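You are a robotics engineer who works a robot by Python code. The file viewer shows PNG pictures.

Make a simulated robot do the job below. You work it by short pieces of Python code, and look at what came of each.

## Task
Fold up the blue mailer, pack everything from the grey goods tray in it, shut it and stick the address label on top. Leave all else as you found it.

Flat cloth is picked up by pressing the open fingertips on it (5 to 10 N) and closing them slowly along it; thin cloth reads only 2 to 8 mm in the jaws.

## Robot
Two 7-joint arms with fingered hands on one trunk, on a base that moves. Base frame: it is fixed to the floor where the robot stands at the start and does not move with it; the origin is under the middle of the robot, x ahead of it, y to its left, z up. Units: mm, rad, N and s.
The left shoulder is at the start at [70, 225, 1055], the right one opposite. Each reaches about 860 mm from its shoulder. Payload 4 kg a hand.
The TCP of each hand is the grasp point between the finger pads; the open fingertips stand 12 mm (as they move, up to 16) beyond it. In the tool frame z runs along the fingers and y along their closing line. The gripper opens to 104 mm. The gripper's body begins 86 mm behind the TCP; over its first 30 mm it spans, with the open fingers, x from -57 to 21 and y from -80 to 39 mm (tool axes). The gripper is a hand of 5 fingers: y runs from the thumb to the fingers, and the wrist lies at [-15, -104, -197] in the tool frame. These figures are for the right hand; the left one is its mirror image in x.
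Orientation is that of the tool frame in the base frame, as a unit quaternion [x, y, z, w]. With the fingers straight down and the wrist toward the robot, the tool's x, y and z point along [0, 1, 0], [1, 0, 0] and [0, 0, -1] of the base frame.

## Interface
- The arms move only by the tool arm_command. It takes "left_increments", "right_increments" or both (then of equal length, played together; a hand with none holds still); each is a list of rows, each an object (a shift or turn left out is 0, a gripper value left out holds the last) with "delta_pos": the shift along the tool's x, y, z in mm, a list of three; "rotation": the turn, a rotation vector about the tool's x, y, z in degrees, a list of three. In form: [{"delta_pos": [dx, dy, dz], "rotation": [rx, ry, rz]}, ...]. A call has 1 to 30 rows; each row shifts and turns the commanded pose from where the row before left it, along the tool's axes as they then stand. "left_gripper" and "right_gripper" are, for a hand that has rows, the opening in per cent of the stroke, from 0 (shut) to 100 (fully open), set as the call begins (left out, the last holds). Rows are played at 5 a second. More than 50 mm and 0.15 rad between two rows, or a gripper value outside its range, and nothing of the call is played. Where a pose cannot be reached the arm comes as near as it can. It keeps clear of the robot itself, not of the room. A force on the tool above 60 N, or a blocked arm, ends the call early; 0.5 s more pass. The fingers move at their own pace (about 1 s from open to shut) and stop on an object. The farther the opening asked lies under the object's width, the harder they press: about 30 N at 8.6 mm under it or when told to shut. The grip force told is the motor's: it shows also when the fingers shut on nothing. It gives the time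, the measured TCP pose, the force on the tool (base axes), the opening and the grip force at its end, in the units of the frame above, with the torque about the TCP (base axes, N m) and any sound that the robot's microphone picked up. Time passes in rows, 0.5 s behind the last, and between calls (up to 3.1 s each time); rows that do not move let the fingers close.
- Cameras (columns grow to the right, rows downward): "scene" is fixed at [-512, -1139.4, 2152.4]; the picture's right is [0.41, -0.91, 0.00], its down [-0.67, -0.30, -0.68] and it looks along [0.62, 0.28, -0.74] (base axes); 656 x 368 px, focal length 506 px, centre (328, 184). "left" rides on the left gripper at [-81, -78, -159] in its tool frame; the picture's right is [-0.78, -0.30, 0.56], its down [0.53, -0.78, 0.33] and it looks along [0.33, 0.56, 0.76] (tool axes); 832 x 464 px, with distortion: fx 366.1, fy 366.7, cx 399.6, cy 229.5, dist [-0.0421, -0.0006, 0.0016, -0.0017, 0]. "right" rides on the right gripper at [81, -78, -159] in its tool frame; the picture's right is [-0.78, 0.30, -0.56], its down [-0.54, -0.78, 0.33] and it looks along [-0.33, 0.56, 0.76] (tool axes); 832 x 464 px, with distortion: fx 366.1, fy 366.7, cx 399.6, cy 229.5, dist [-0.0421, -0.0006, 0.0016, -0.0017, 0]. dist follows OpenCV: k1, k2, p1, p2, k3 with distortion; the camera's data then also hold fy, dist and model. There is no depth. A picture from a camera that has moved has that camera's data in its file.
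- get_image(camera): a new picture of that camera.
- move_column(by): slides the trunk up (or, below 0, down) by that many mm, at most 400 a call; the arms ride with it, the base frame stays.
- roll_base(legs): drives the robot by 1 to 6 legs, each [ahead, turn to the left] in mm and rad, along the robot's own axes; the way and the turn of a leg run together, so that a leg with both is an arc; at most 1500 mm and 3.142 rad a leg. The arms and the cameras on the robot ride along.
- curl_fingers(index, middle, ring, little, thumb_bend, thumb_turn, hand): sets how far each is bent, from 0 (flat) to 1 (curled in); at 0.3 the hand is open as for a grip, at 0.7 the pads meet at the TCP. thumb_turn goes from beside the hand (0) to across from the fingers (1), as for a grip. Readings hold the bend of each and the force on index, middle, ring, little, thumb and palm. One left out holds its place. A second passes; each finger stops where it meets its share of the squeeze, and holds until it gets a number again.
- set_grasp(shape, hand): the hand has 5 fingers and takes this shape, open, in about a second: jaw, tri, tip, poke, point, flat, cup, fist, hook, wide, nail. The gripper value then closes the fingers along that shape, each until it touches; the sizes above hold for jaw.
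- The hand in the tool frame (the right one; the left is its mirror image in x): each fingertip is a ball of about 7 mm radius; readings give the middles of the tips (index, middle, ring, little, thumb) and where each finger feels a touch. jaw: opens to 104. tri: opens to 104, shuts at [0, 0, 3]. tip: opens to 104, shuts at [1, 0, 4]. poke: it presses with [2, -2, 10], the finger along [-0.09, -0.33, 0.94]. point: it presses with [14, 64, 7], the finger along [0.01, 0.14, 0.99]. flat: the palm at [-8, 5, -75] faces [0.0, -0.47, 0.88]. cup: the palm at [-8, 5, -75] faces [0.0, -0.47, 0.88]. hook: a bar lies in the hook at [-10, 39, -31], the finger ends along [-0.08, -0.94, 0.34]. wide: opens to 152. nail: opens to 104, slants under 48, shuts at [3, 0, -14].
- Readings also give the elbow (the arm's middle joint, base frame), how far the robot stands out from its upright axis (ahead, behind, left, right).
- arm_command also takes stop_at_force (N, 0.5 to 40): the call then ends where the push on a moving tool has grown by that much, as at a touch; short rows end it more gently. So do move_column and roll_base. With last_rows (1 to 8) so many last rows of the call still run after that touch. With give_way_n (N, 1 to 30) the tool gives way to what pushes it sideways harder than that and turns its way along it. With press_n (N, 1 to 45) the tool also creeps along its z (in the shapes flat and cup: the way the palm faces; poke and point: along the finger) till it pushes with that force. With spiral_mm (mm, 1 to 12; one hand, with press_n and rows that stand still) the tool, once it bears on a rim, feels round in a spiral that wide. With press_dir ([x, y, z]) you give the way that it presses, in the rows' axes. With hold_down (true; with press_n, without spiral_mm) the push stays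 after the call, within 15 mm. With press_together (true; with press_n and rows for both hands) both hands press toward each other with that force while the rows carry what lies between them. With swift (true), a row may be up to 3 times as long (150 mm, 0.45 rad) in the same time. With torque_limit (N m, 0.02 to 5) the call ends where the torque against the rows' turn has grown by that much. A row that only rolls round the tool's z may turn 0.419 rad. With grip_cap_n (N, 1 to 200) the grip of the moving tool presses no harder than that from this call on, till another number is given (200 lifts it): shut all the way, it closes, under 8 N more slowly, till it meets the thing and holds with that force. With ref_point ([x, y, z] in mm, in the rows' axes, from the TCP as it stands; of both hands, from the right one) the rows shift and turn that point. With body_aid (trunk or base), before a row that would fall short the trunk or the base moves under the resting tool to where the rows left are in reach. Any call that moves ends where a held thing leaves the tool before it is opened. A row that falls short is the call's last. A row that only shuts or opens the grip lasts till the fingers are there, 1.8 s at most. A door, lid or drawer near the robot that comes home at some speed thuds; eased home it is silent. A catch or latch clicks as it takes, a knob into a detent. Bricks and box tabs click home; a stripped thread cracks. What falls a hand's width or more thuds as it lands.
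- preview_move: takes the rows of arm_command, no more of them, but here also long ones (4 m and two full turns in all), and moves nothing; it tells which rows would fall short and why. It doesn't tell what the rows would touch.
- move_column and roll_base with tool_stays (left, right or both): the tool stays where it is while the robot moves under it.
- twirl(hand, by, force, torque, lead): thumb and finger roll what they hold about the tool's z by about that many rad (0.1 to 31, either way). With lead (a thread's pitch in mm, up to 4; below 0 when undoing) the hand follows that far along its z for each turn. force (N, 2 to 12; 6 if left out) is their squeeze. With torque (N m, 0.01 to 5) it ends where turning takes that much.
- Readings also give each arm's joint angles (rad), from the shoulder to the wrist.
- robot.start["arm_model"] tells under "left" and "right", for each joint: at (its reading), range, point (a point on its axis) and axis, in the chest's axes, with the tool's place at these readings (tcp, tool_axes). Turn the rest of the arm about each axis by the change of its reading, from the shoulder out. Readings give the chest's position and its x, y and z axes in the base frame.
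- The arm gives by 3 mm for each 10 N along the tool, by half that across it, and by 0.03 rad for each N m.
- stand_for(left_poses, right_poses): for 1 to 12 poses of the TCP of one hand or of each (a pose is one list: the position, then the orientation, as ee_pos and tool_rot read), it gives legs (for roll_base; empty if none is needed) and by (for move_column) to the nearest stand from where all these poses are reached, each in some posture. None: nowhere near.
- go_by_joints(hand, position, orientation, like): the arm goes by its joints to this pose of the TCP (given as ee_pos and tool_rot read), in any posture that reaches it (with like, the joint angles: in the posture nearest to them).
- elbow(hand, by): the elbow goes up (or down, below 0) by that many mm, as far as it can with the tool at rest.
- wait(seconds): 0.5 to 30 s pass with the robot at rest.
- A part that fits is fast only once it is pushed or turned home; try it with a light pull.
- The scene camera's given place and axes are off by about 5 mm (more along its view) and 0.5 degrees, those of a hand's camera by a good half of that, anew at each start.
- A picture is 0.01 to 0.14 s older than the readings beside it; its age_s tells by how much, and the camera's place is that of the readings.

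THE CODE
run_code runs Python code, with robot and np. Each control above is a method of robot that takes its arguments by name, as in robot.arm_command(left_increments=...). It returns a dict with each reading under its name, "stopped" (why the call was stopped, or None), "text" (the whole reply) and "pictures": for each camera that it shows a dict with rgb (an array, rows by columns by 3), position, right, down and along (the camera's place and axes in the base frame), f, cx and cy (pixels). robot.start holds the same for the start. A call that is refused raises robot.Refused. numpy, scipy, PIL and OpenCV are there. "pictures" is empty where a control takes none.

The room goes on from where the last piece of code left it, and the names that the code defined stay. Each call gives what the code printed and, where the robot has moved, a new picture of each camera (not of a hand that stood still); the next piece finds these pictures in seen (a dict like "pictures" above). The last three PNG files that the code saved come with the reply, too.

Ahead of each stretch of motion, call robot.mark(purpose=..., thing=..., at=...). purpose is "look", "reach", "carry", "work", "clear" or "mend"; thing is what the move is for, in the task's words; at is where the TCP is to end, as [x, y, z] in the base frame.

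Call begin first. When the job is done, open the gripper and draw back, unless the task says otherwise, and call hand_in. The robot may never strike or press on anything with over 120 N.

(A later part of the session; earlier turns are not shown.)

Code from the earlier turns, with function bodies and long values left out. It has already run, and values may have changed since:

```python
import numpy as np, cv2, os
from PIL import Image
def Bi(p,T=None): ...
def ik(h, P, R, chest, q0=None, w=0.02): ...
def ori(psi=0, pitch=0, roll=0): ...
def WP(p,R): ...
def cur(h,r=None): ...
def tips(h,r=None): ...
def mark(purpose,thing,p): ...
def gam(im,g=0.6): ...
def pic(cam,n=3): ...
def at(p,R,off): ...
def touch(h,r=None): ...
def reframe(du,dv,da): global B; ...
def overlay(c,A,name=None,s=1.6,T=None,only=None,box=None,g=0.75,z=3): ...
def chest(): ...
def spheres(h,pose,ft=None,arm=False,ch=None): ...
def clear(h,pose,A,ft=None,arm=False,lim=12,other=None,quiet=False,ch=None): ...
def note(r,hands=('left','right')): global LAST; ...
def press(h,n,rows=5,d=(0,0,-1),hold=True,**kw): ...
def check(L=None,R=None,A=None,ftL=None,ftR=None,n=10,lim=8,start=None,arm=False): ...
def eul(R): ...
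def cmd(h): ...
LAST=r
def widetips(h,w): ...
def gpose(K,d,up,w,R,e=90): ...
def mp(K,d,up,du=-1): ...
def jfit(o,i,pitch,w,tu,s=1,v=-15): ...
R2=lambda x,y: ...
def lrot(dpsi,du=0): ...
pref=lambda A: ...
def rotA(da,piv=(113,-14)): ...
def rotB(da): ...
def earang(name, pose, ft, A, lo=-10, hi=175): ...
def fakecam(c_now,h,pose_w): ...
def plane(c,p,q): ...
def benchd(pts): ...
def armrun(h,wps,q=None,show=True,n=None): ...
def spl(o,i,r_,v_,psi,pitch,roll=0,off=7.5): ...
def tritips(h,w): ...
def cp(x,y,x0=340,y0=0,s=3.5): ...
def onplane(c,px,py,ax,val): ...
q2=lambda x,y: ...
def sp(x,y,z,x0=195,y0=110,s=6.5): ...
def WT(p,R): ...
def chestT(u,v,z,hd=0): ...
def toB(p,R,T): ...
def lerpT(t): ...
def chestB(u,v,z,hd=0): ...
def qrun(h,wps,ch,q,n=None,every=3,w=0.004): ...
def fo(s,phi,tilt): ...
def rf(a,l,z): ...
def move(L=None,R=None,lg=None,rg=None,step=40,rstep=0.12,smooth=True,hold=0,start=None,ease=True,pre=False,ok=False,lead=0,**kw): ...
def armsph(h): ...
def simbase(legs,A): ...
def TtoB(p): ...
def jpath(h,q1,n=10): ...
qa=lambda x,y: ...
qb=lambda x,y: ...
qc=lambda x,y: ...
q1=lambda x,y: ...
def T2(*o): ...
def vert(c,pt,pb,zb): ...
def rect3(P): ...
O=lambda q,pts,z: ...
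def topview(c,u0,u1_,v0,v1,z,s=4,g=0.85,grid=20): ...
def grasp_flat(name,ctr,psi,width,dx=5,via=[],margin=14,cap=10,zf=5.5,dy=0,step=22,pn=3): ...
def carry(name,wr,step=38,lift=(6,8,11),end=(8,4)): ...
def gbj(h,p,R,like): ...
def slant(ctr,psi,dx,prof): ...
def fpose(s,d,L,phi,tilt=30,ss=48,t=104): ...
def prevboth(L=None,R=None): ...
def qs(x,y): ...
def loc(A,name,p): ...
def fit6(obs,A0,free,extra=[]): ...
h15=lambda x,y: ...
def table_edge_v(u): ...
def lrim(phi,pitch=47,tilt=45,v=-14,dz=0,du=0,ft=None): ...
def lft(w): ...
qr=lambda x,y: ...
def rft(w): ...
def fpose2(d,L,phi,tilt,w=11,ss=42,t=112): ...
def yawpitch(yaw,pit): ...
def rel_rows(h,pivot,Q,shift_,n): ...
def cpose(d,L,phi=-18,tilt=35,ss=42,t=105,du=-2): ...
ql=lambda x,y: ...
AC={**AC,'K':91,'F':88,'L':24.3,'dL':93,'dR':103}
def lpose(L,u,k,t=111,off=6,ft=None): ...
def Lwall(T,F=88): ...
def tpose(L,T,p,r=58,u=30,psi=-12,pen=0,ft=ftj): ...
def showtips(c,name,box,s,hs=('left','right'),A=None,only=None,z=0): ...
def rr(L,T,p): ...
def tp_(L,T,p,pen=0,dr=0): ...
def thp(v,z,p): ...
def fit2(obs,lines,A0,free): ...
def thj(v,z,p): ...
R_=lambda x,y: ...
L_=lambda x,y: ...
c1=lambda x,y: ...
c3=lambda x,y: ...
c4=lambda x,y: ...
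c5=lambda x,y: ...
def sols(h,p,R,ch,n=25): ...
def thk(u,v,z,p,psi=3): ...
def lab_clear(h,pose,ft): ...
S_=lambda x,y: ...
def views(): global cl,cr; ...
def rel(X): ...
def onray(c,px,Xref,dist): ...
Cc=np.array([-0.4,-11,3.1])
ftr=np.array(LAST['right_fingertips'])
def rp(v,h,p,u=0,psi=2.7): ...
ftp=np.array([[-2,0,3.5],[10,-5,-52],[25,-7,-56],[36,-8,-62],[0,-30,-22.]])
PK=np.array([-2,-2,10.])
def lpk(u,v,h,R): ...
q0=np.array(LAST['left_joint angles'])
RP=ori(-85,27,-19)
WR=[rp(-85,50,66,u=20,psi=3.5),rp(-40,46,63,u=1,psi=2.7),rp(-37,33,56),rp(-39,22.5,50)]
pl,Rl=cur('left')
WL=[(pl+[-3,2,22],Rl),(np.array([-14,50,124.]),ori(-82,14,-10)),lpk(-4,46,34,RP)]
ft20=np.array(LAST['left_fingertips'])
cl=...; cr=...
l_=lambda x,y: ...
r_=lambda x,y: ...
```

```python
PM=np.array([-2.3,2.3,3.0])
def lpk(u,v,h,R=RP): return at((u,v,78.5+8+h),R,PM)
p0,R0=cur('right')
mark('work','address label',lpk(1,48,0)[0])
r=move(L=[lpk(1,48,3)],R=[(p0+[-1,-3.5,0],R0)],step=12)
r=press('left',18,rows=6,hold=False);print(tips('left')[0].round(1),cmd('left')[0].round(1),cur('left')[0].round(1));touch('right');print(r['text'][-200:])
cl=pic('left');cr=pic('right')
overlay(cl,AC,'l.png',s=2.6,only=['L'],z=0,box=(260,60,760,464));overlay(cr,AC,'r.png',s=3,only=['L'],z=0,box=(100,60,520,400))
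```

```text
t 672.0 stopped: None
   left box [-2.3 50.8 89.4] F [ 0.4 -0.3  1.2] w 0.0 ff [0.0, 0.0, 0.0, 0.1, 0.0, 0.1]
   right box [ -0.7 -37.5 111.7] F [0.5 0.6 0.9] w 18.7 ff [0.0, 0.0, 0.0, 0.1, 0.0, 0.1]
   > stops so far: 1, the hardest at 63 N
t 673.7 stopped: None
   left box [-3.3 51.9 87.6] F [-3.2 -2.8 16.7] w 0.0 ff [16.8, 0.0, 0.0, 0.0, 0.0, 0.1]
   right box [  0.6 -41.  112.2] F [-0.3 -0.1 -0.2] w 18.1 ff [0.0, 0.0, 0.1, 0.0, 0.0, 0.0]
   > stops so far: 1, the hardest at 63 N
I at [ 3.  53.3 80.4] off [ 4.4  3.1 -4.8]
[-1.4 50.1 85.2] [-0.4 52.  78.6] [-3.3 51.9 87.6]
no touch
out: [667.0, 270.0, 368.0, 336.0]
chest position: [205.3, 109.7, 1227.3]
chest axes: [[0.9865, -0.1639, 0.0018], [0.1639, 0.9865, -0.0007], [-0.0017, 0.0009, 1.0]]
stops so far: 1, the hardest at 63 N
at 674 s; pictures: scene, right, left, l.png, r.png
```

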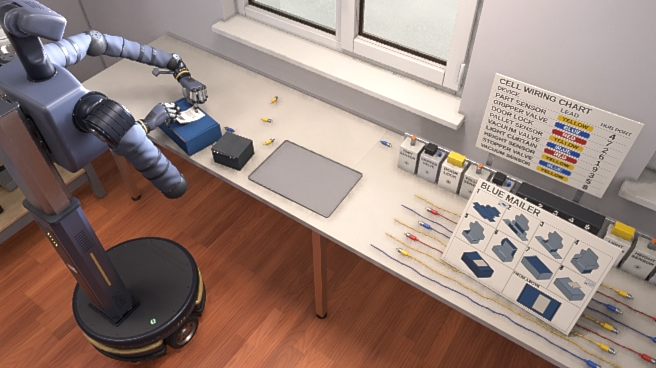

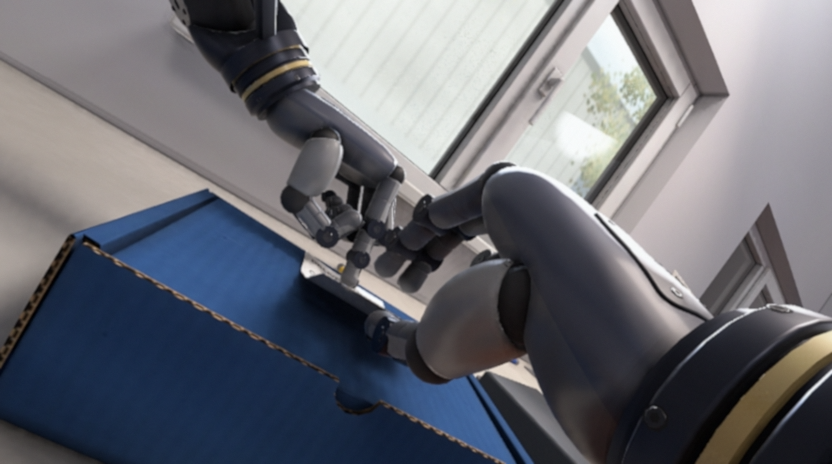

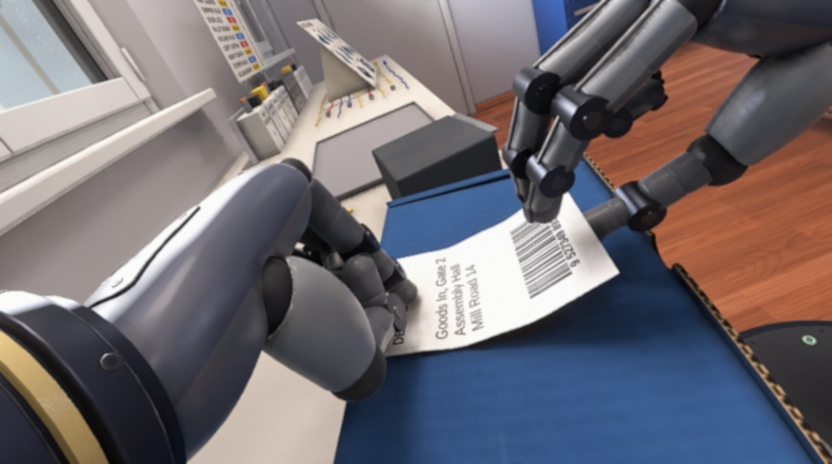

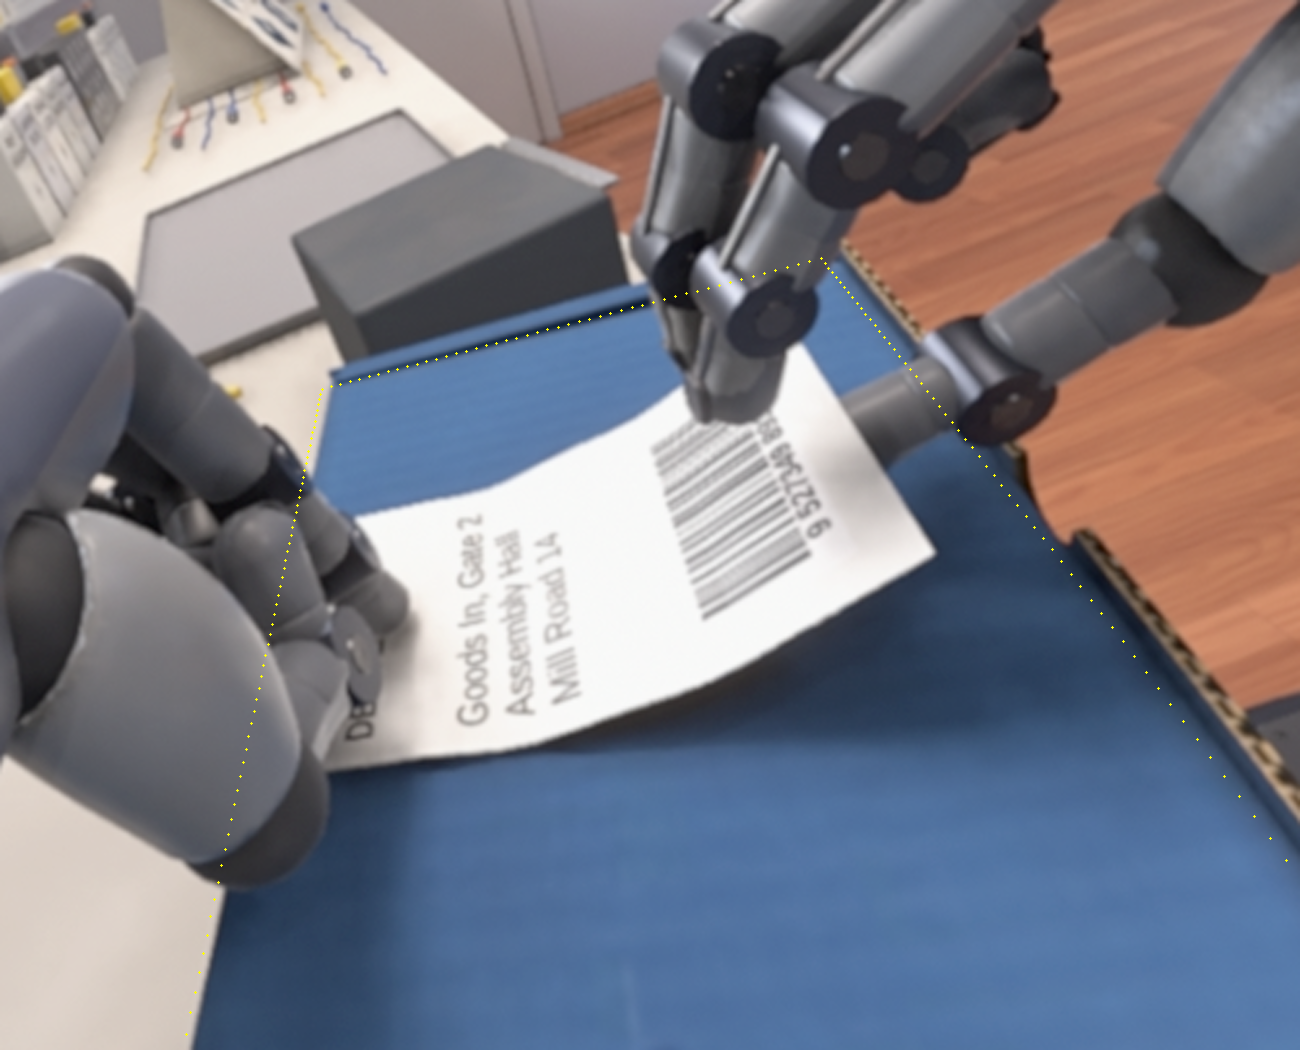

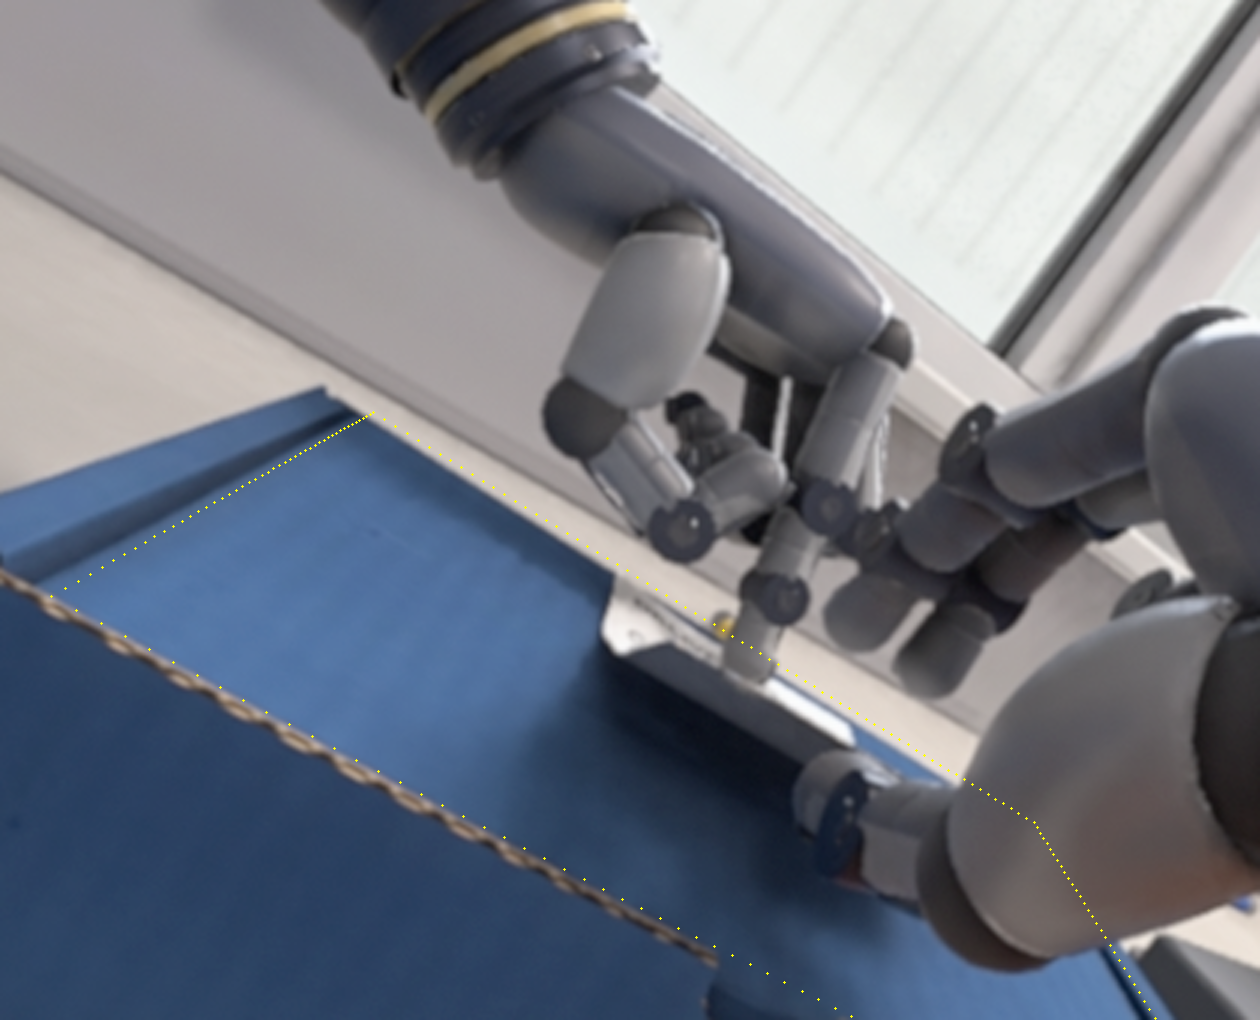

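```python
for n,p in (('left edge',(340,770)),('bend L',(535,745)),('bend R',(490,487)),('lid back',(195,1040)),('lid back2',(226,890)),('lid back R',(331,388)),('wall front',(1200,700))): print(n,np.round(onplane(cl,*l_(*p),2,78),1))
for n,a,b in (('J1',(712,679),(617,655)),('nearL',(937,551),(668,641))): print(n,T2((cl,l_(*a)),(cr,r_(*b))))
print('farL',np.round(onplane(cr,*r_(613,574),0,-37.5),1),np.round(onplane(cr,*r_(613,574),2,78.5),1))
print(tips('right')[4].round(1))
Image.fromarray(cv2.resize(gam(cr['rgb'],0.5)[230:380,280:440],None,fx=7,fy=7,interpolation=cv2.INTER_CUBIC)).save('r.png')
```

```text
left edge [-34.4  55.1  78. ]
bend L [-36.3  18.9  78. ]
bend R [39.2 24.1 78. ]
lid back [-79.2  74.   78. ]
lid back2 [-55.2  73.8  78. ]
lid back R [109.3  72.4  78. ]
wall front [-49.6 -75.8  78. ]
J1 (array([-38.2, -12.1,  86.4]), array([1.3, 1.3]))
nearL (array([-38.5, -46. , 103.6]), array([1.6, 1.6]))
farL [-37.5  78.5  75.1] [-39.1  65.1  78.5]
[  1.1 -49.7  96.8]
at 674 s; pictures: r.png
```

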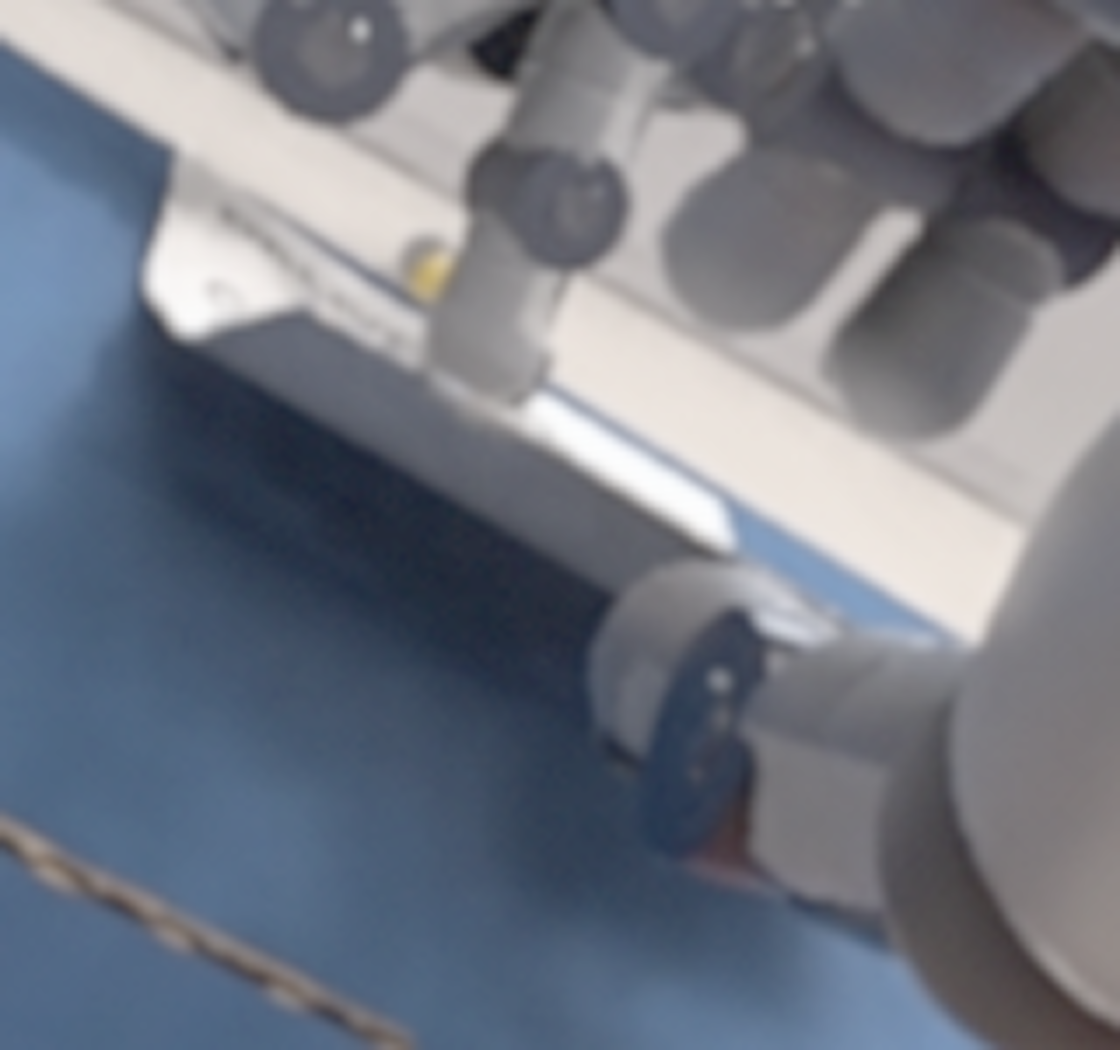

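```python
p0,R0=cur('right');w=(p0+[1,-24,0],R0)
mark('clear','address label',w[0])
r=move(R=[w],step=6,stop_at_force=4,ok=True);touch('right');touch('left')
cl=pic('left');cr=pic('right')
overlay(cl,AC,'l.png',s=2.6,only=['L'],z=0,box=(260,60,760,464));overlay(cr,AC,'r.png',s=3,only=['L'],z=0,box=(100,60,520,400))
```

```text
t 676.0 stopped: None
   left box [-2.2 51.2 88.3] F [ 0.7 -0.5 16.7] w 0.0 ff [16.6, 0.0, 0.0, 0.0, 0.1, 0.0]
   right box [  1.7 -62.  113. ] F [ 0.1 -1.   0.1] w 18.1 ff [0.0, 0.1, 0.1, 0.0, 0.0, 0.0]
   > stops so far: 1, the hardest at 63 N
no touch
I at [ 4.  52.1 80.1] off [ 4.2  3.1 -6.1]
at 676 s; pictures: scene, right, l.png, r.png
```

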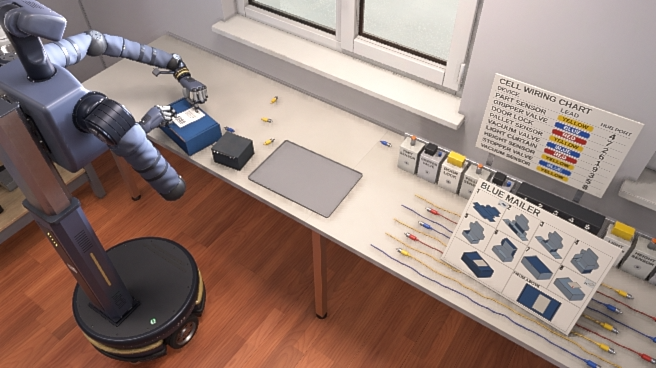

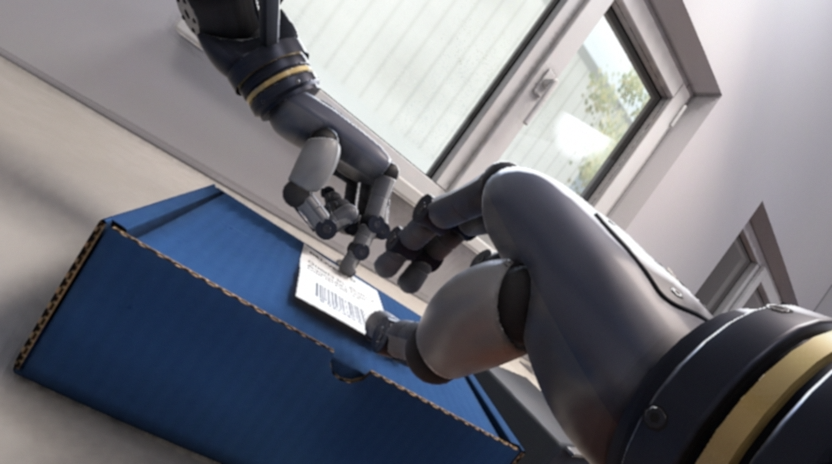

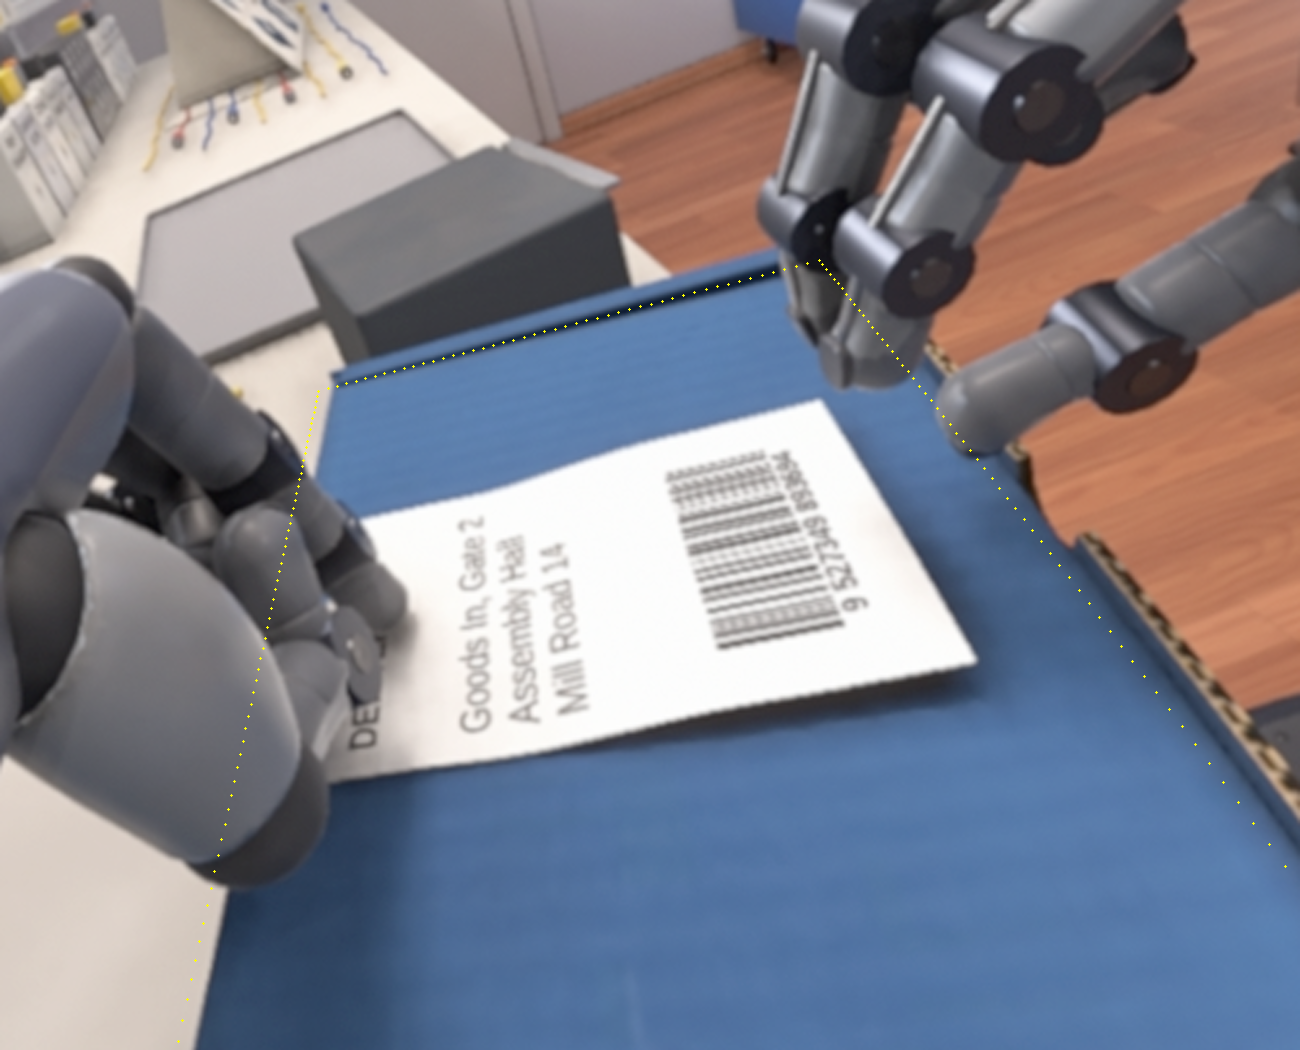

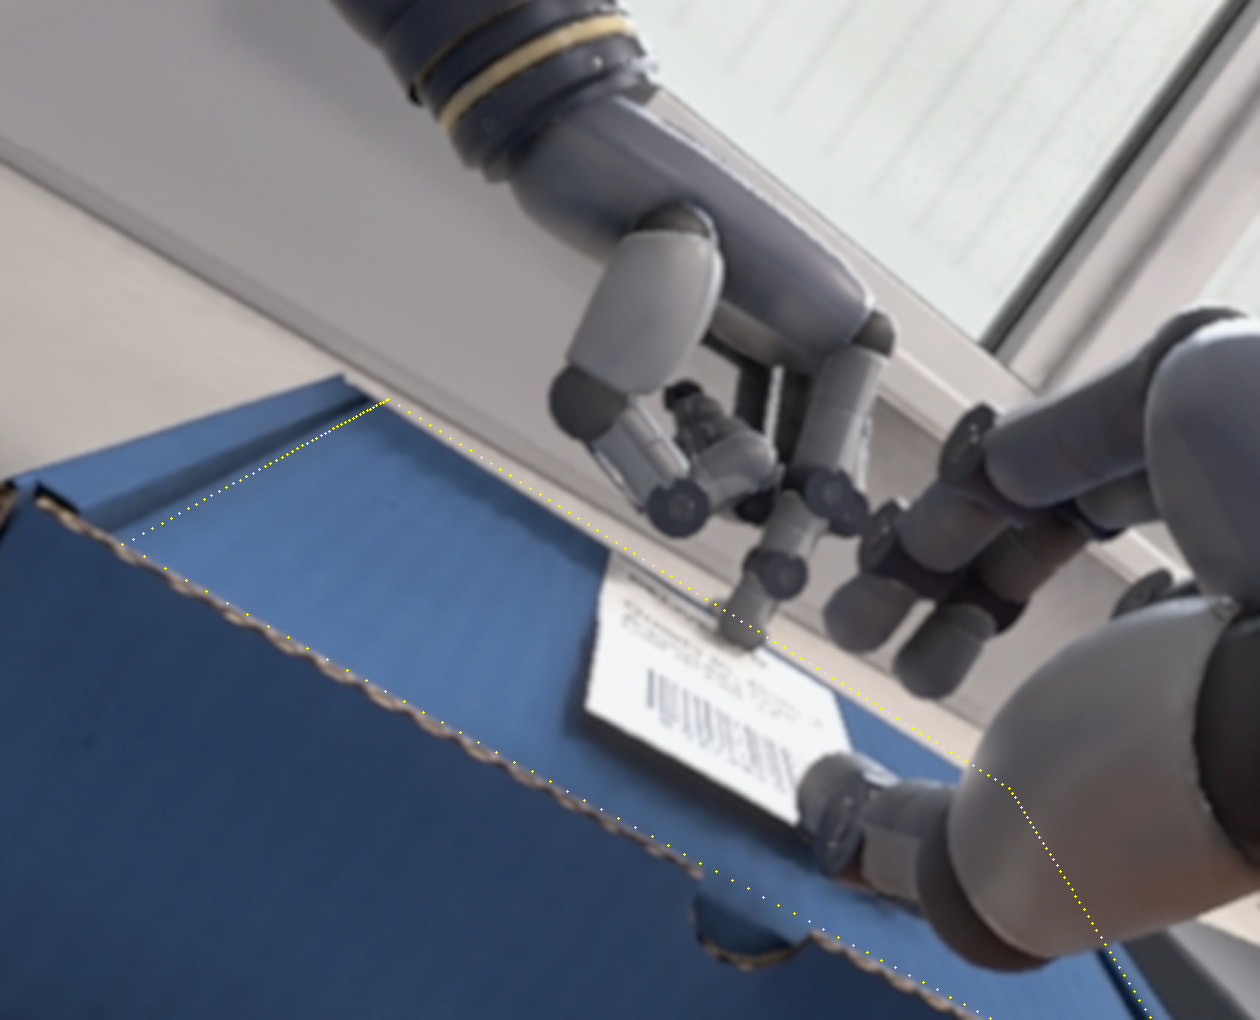

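```python
p0,R0=cur('right');WR=[(p0+[15,-30,14],R0),(np.array([150,-150,165.]),ori(14,45,0))]
if move(R=WR,step=28,rstep=0.08,pre=True):
    mark('clear','address label',WR[-1][0])
    r=move(R=WR,step=28,rstep=0.08)
def stroke(d,n,N=12):
    R0=cmd('left')[1];dv=[float(v) for v in R0.T@np.array([0,0,-1.])]
    rows=[dict(delta_pos=[float(v) for v in R0.T@(np.array(d,float)/n)])]*n
    r=note(robot.arm_command(left_increments=rows,press_n=N,press_dir=dv));touch('left');return r
mark('work','address label',cur('left')[0]+[0,-95,0])
r=stroke([0,-20,0],4)
cl=pic('left');cr=pic('right')
overlay(cl,AC,'l.png',s=2.6,only=['L'],z=0,box=(260,60,760,464));overlay(cr,AC,'r.png',s=1.6,only=['L','F'],z=0)
```

```text
7 rows: ["right hand would fall short: row 7 (row 7: the arm would meet the robot's body; short by 14.0 mm and 0.017 rad; the last pose is in reach with the trunk moved by 50.0 mm; with body_aid the robot looks for a place from which the rows are in reach)"]
t 677.3 stopped: None
   left box [-2.1 33.5 88.5] F [ 2.1  3.4 12.2] w 0.0 ff [11.8, 0.1, 0.0, 0.0, 0.0, 0.1]
   right box [  2.6 -60.2 111.6] F [-0.8 -0.8  0.4] w 18.1 ff [0.0, 0.0, 0.1, 0.0, 0.0, 0.0]
   > stops so far: 1, the hardest at 63 N
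I at [-4.5 32.2 79.1] off [ 2.8  2.5 -7.3]
at 677 s; pictures: scene, left, l.png, r.png
```

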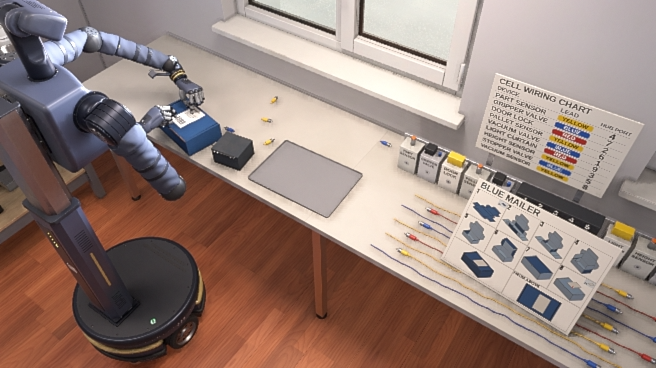

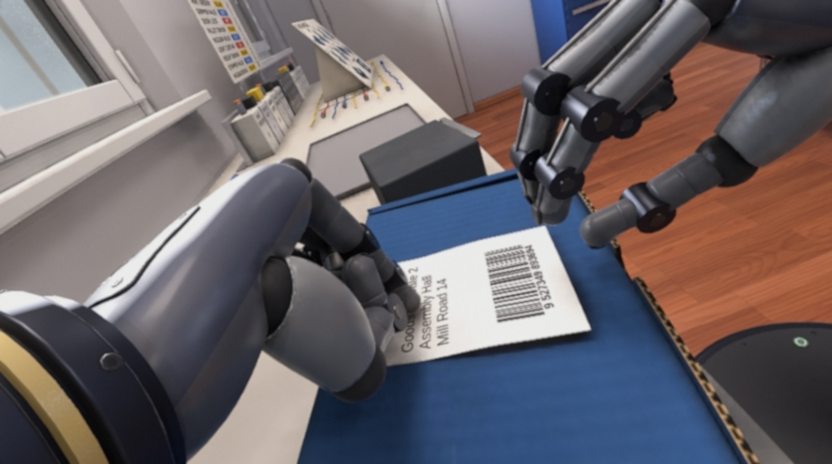

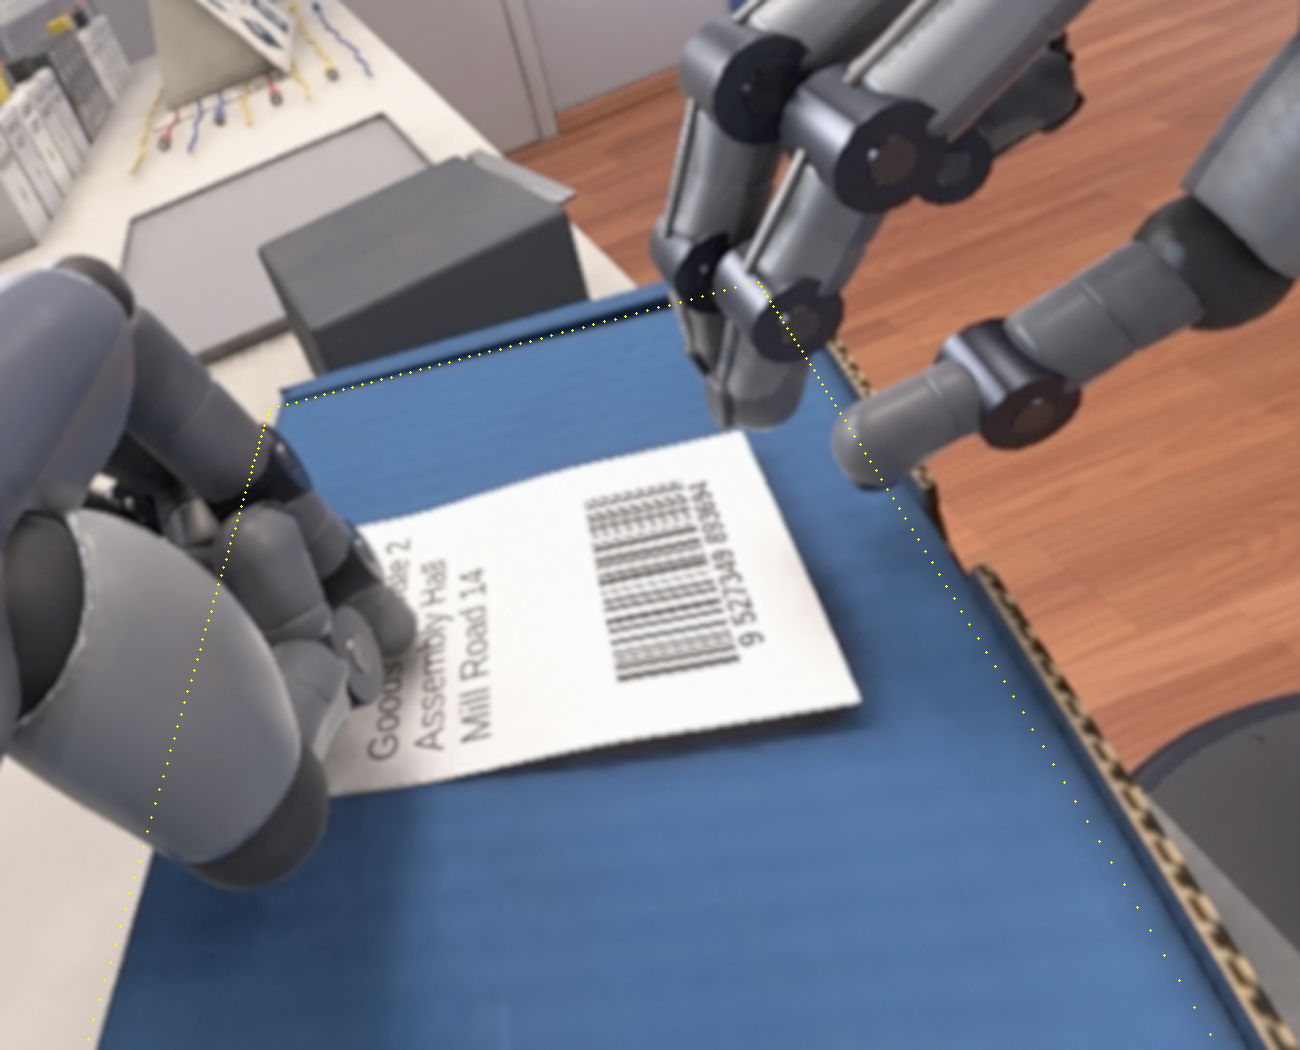

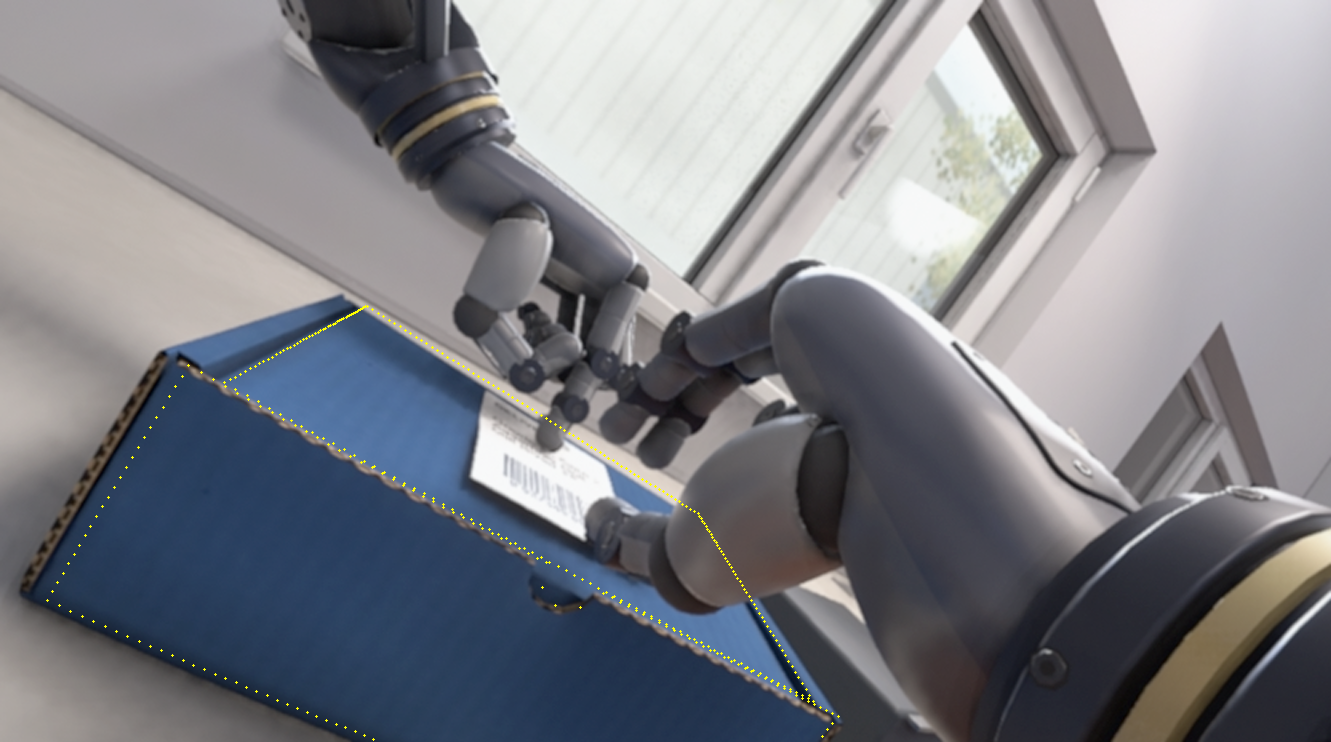

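```python
p0,R0=cur('right');WR=[(p0+[18,-22,16],R0),(np.array([190,-95,175.]),ori(16,50,0))]
if move(R=WR,step=28,rstep=0.08,pre=True):
    mark('clear','address label',WR[-1][0])
    r=move(R=WR,step=28,rstep=0.08)
    mark('work','address label',cur('left')[0]+[3,-76,0])
    r=stroke([3,-76,0],13,N=13);print(tips('left')[0].round(1))
    cl=pic('left');cr=pic('right')
    overlay(cl,AC,'l.png',s=2.6,only=['L'],z=0,box=(200,60,700,464));overlay(cr,AC,'r.png',s=1.6,only=['L','F'],z=0)
```

```text
8 rows: ['every row is in reach']
t 679.3 stopped: None
   left box [ 0.2 31.1 87.8] F [ 0.6 -1.2 11.8] w 0.0 ff [12.8, 0.0, 0.0, 0.0, 0.1, 0.0]
   right box [189.1 -94.9 174.2] F [ 0.3 -0.6 -0.5] w 18.1 ff [0.1, 0.0, 0.0, 0.0, 0.0, 0.1]
   > stops so far: 1, the hardest at 63 N
t 682.4 stopped: None
   left box [  1.1 -43.4  85.5] F [-0.7  4.4 12.7] w 0.0 ff [13.6, 0.0, 0.0, 0.0, 0.0, 0.0]
   right box [189.2 -94.4 173. ] F [-0.4 -0.6 -0.3] w 18.1 ff [0.1, 0.1, 0.0, 0.0, 0.1, 0.0]
   > stops so far: 1, the hardest at 63 N
I at [  0.3 -44.   76.5] off [ 4.9  3.7 -7.4]
[ -4.6 -47.7  83.9]
at 682 s; pictures: scene, right, left, l.png, r.png
```

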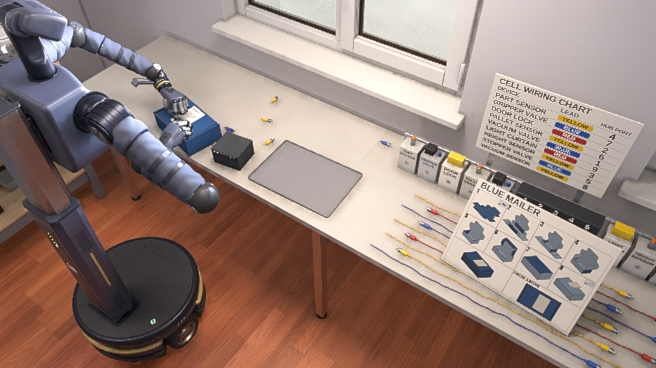

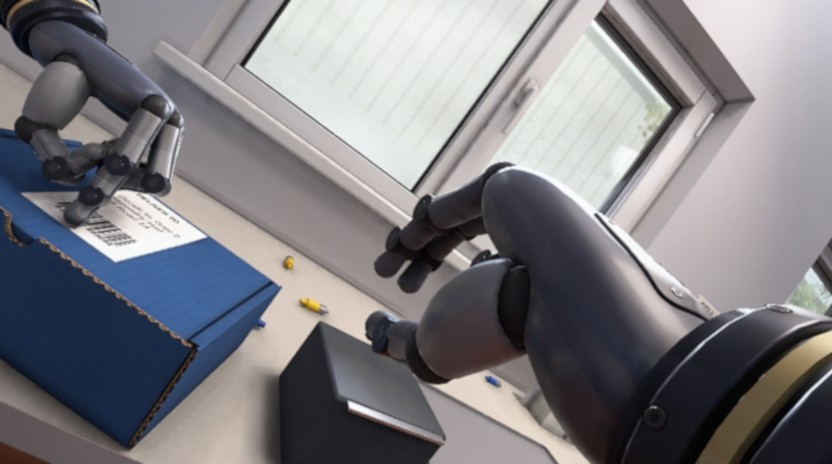

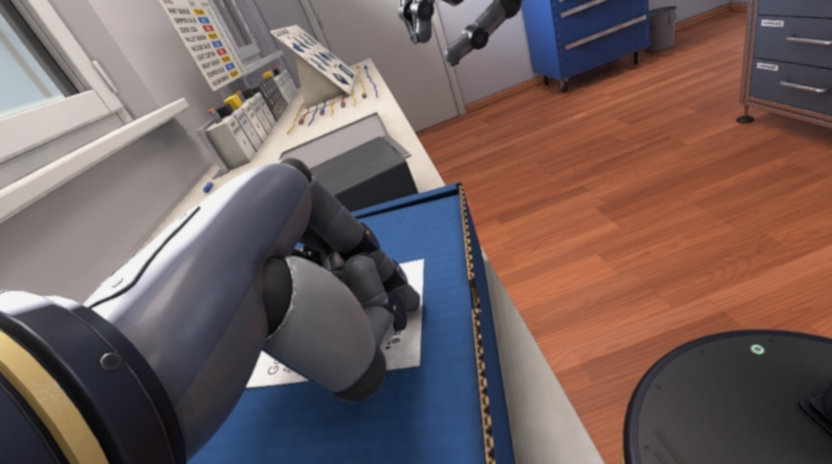

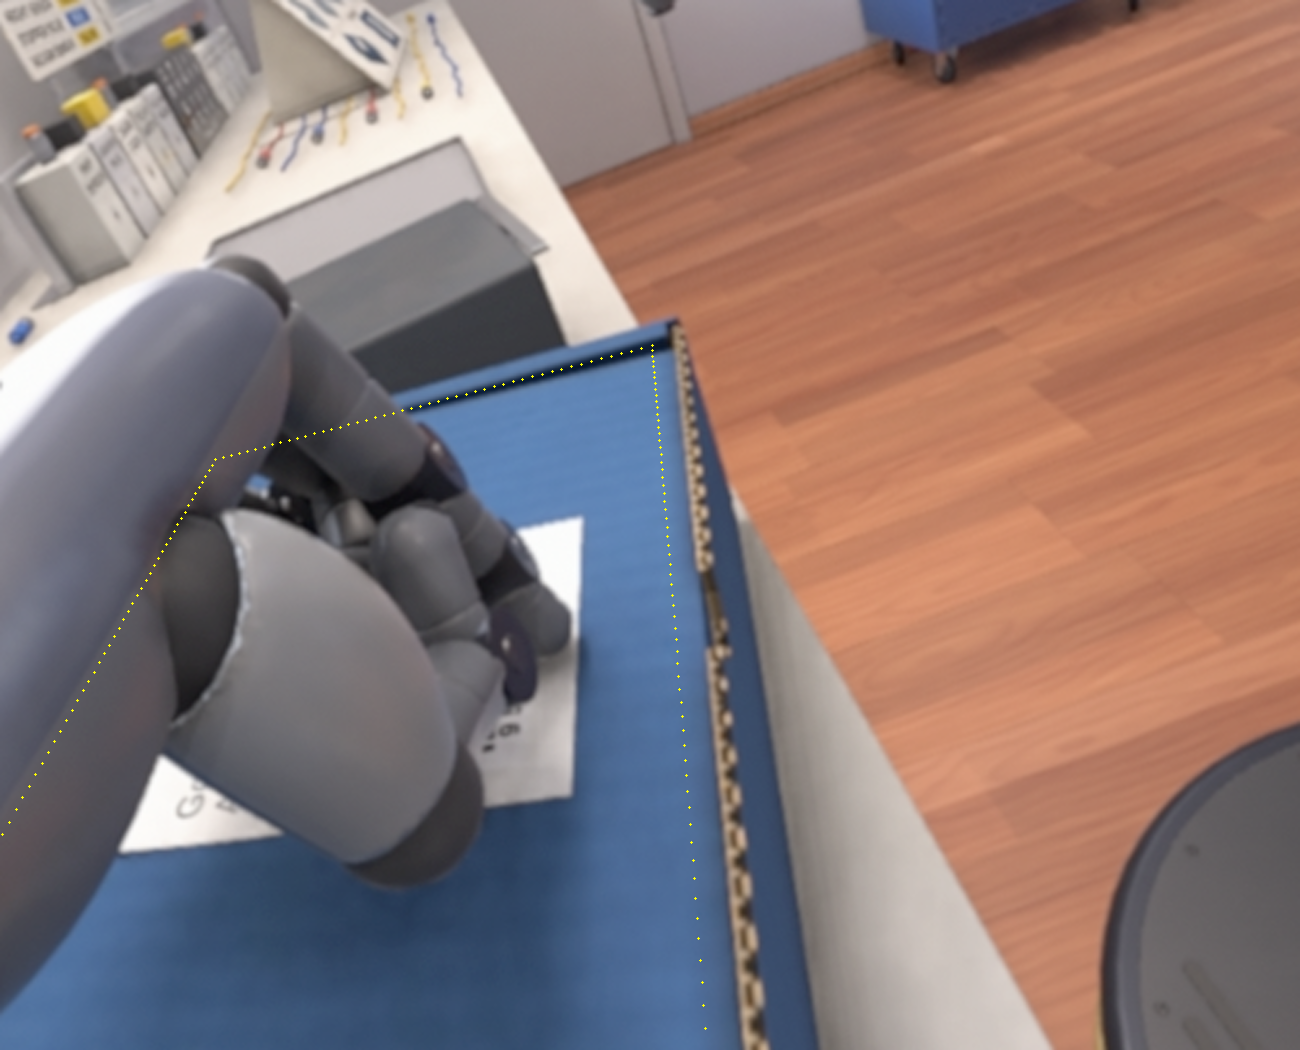

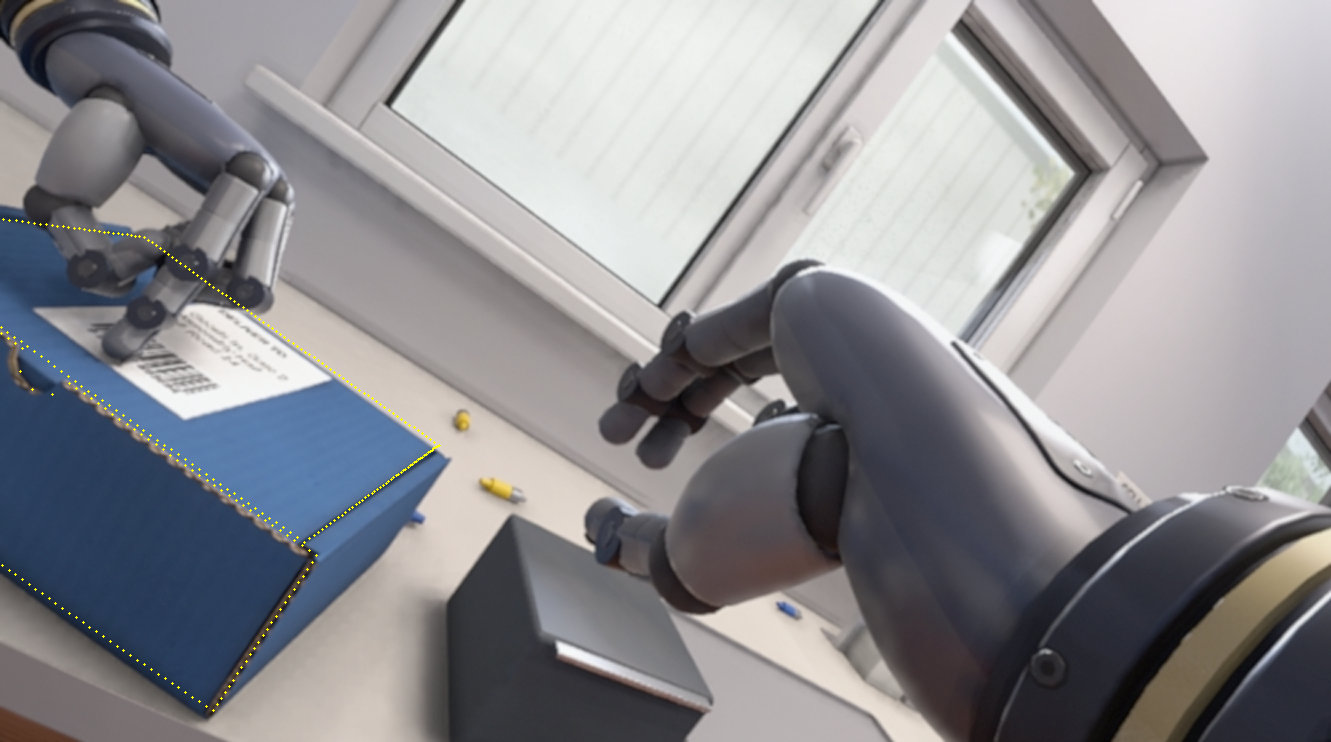

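```python
def rub(pts,N,step=10):
    R0=cmd('left')[1];dv=[float(v) for v in R0.T@np.array([0,0,-1.])];rows=[]
    for a,b in zip(pts[:-1],pts[1:]):
        d=np.r_[np.array(b,float)-a,0];n=max(1,int(round(np.linalg.norm(d)/step)));rows+=[dict(delta_pos=[float(v) for v in R0.T@(d/n)])]*n
    t=robot.preview_move(left_increments=rows)['text'].split('\n')[0];print(len(rows),t)
    if 'every row' not in t: return
    r=note(robot.arm_command(left_increments=rows,press_n=N,press_dir=dv));touch('left');return r
mark('work','address label',cur('left')[0]+[-21,0,0])
r=rub([(0,-44),(17,-42),(25,-33),(25,42),(17,50),(-13,50),(-21,42),(-21,-42)],10,step=11)
cl=pic('left');cr=pic('right')
overlay(cl,AC,'l.png',s=2.6,only=['L'],z=0,box=(200,60,700,464));overlay(cr,AC,'r.png',s=3.2,only=['L','F'],z=0,box=(0,100,400,464))
```

```text
23 every row is in reach
t 687.5 stopped: None
   left box [-20.4 -40.2  85.1] F [-0.9  1.8  9.9] w 0.0 ff [9.5, 0.1, 0.0, 0.0, 0.1, 0.1]
   right box [188.  -93.5 172.3] F [-0.   0.6  0.7] w 18.1 ff [0.0, 0.2, 0.1, 0.1, 0.0, 0.0]
   > stops so far: 1, the hardest at 63 N
I at [-23.6 -41.2  75.6] off [ 3.   4.5 -7.9]
at 687 s; pictures: scene, left, l.png, r.png
```

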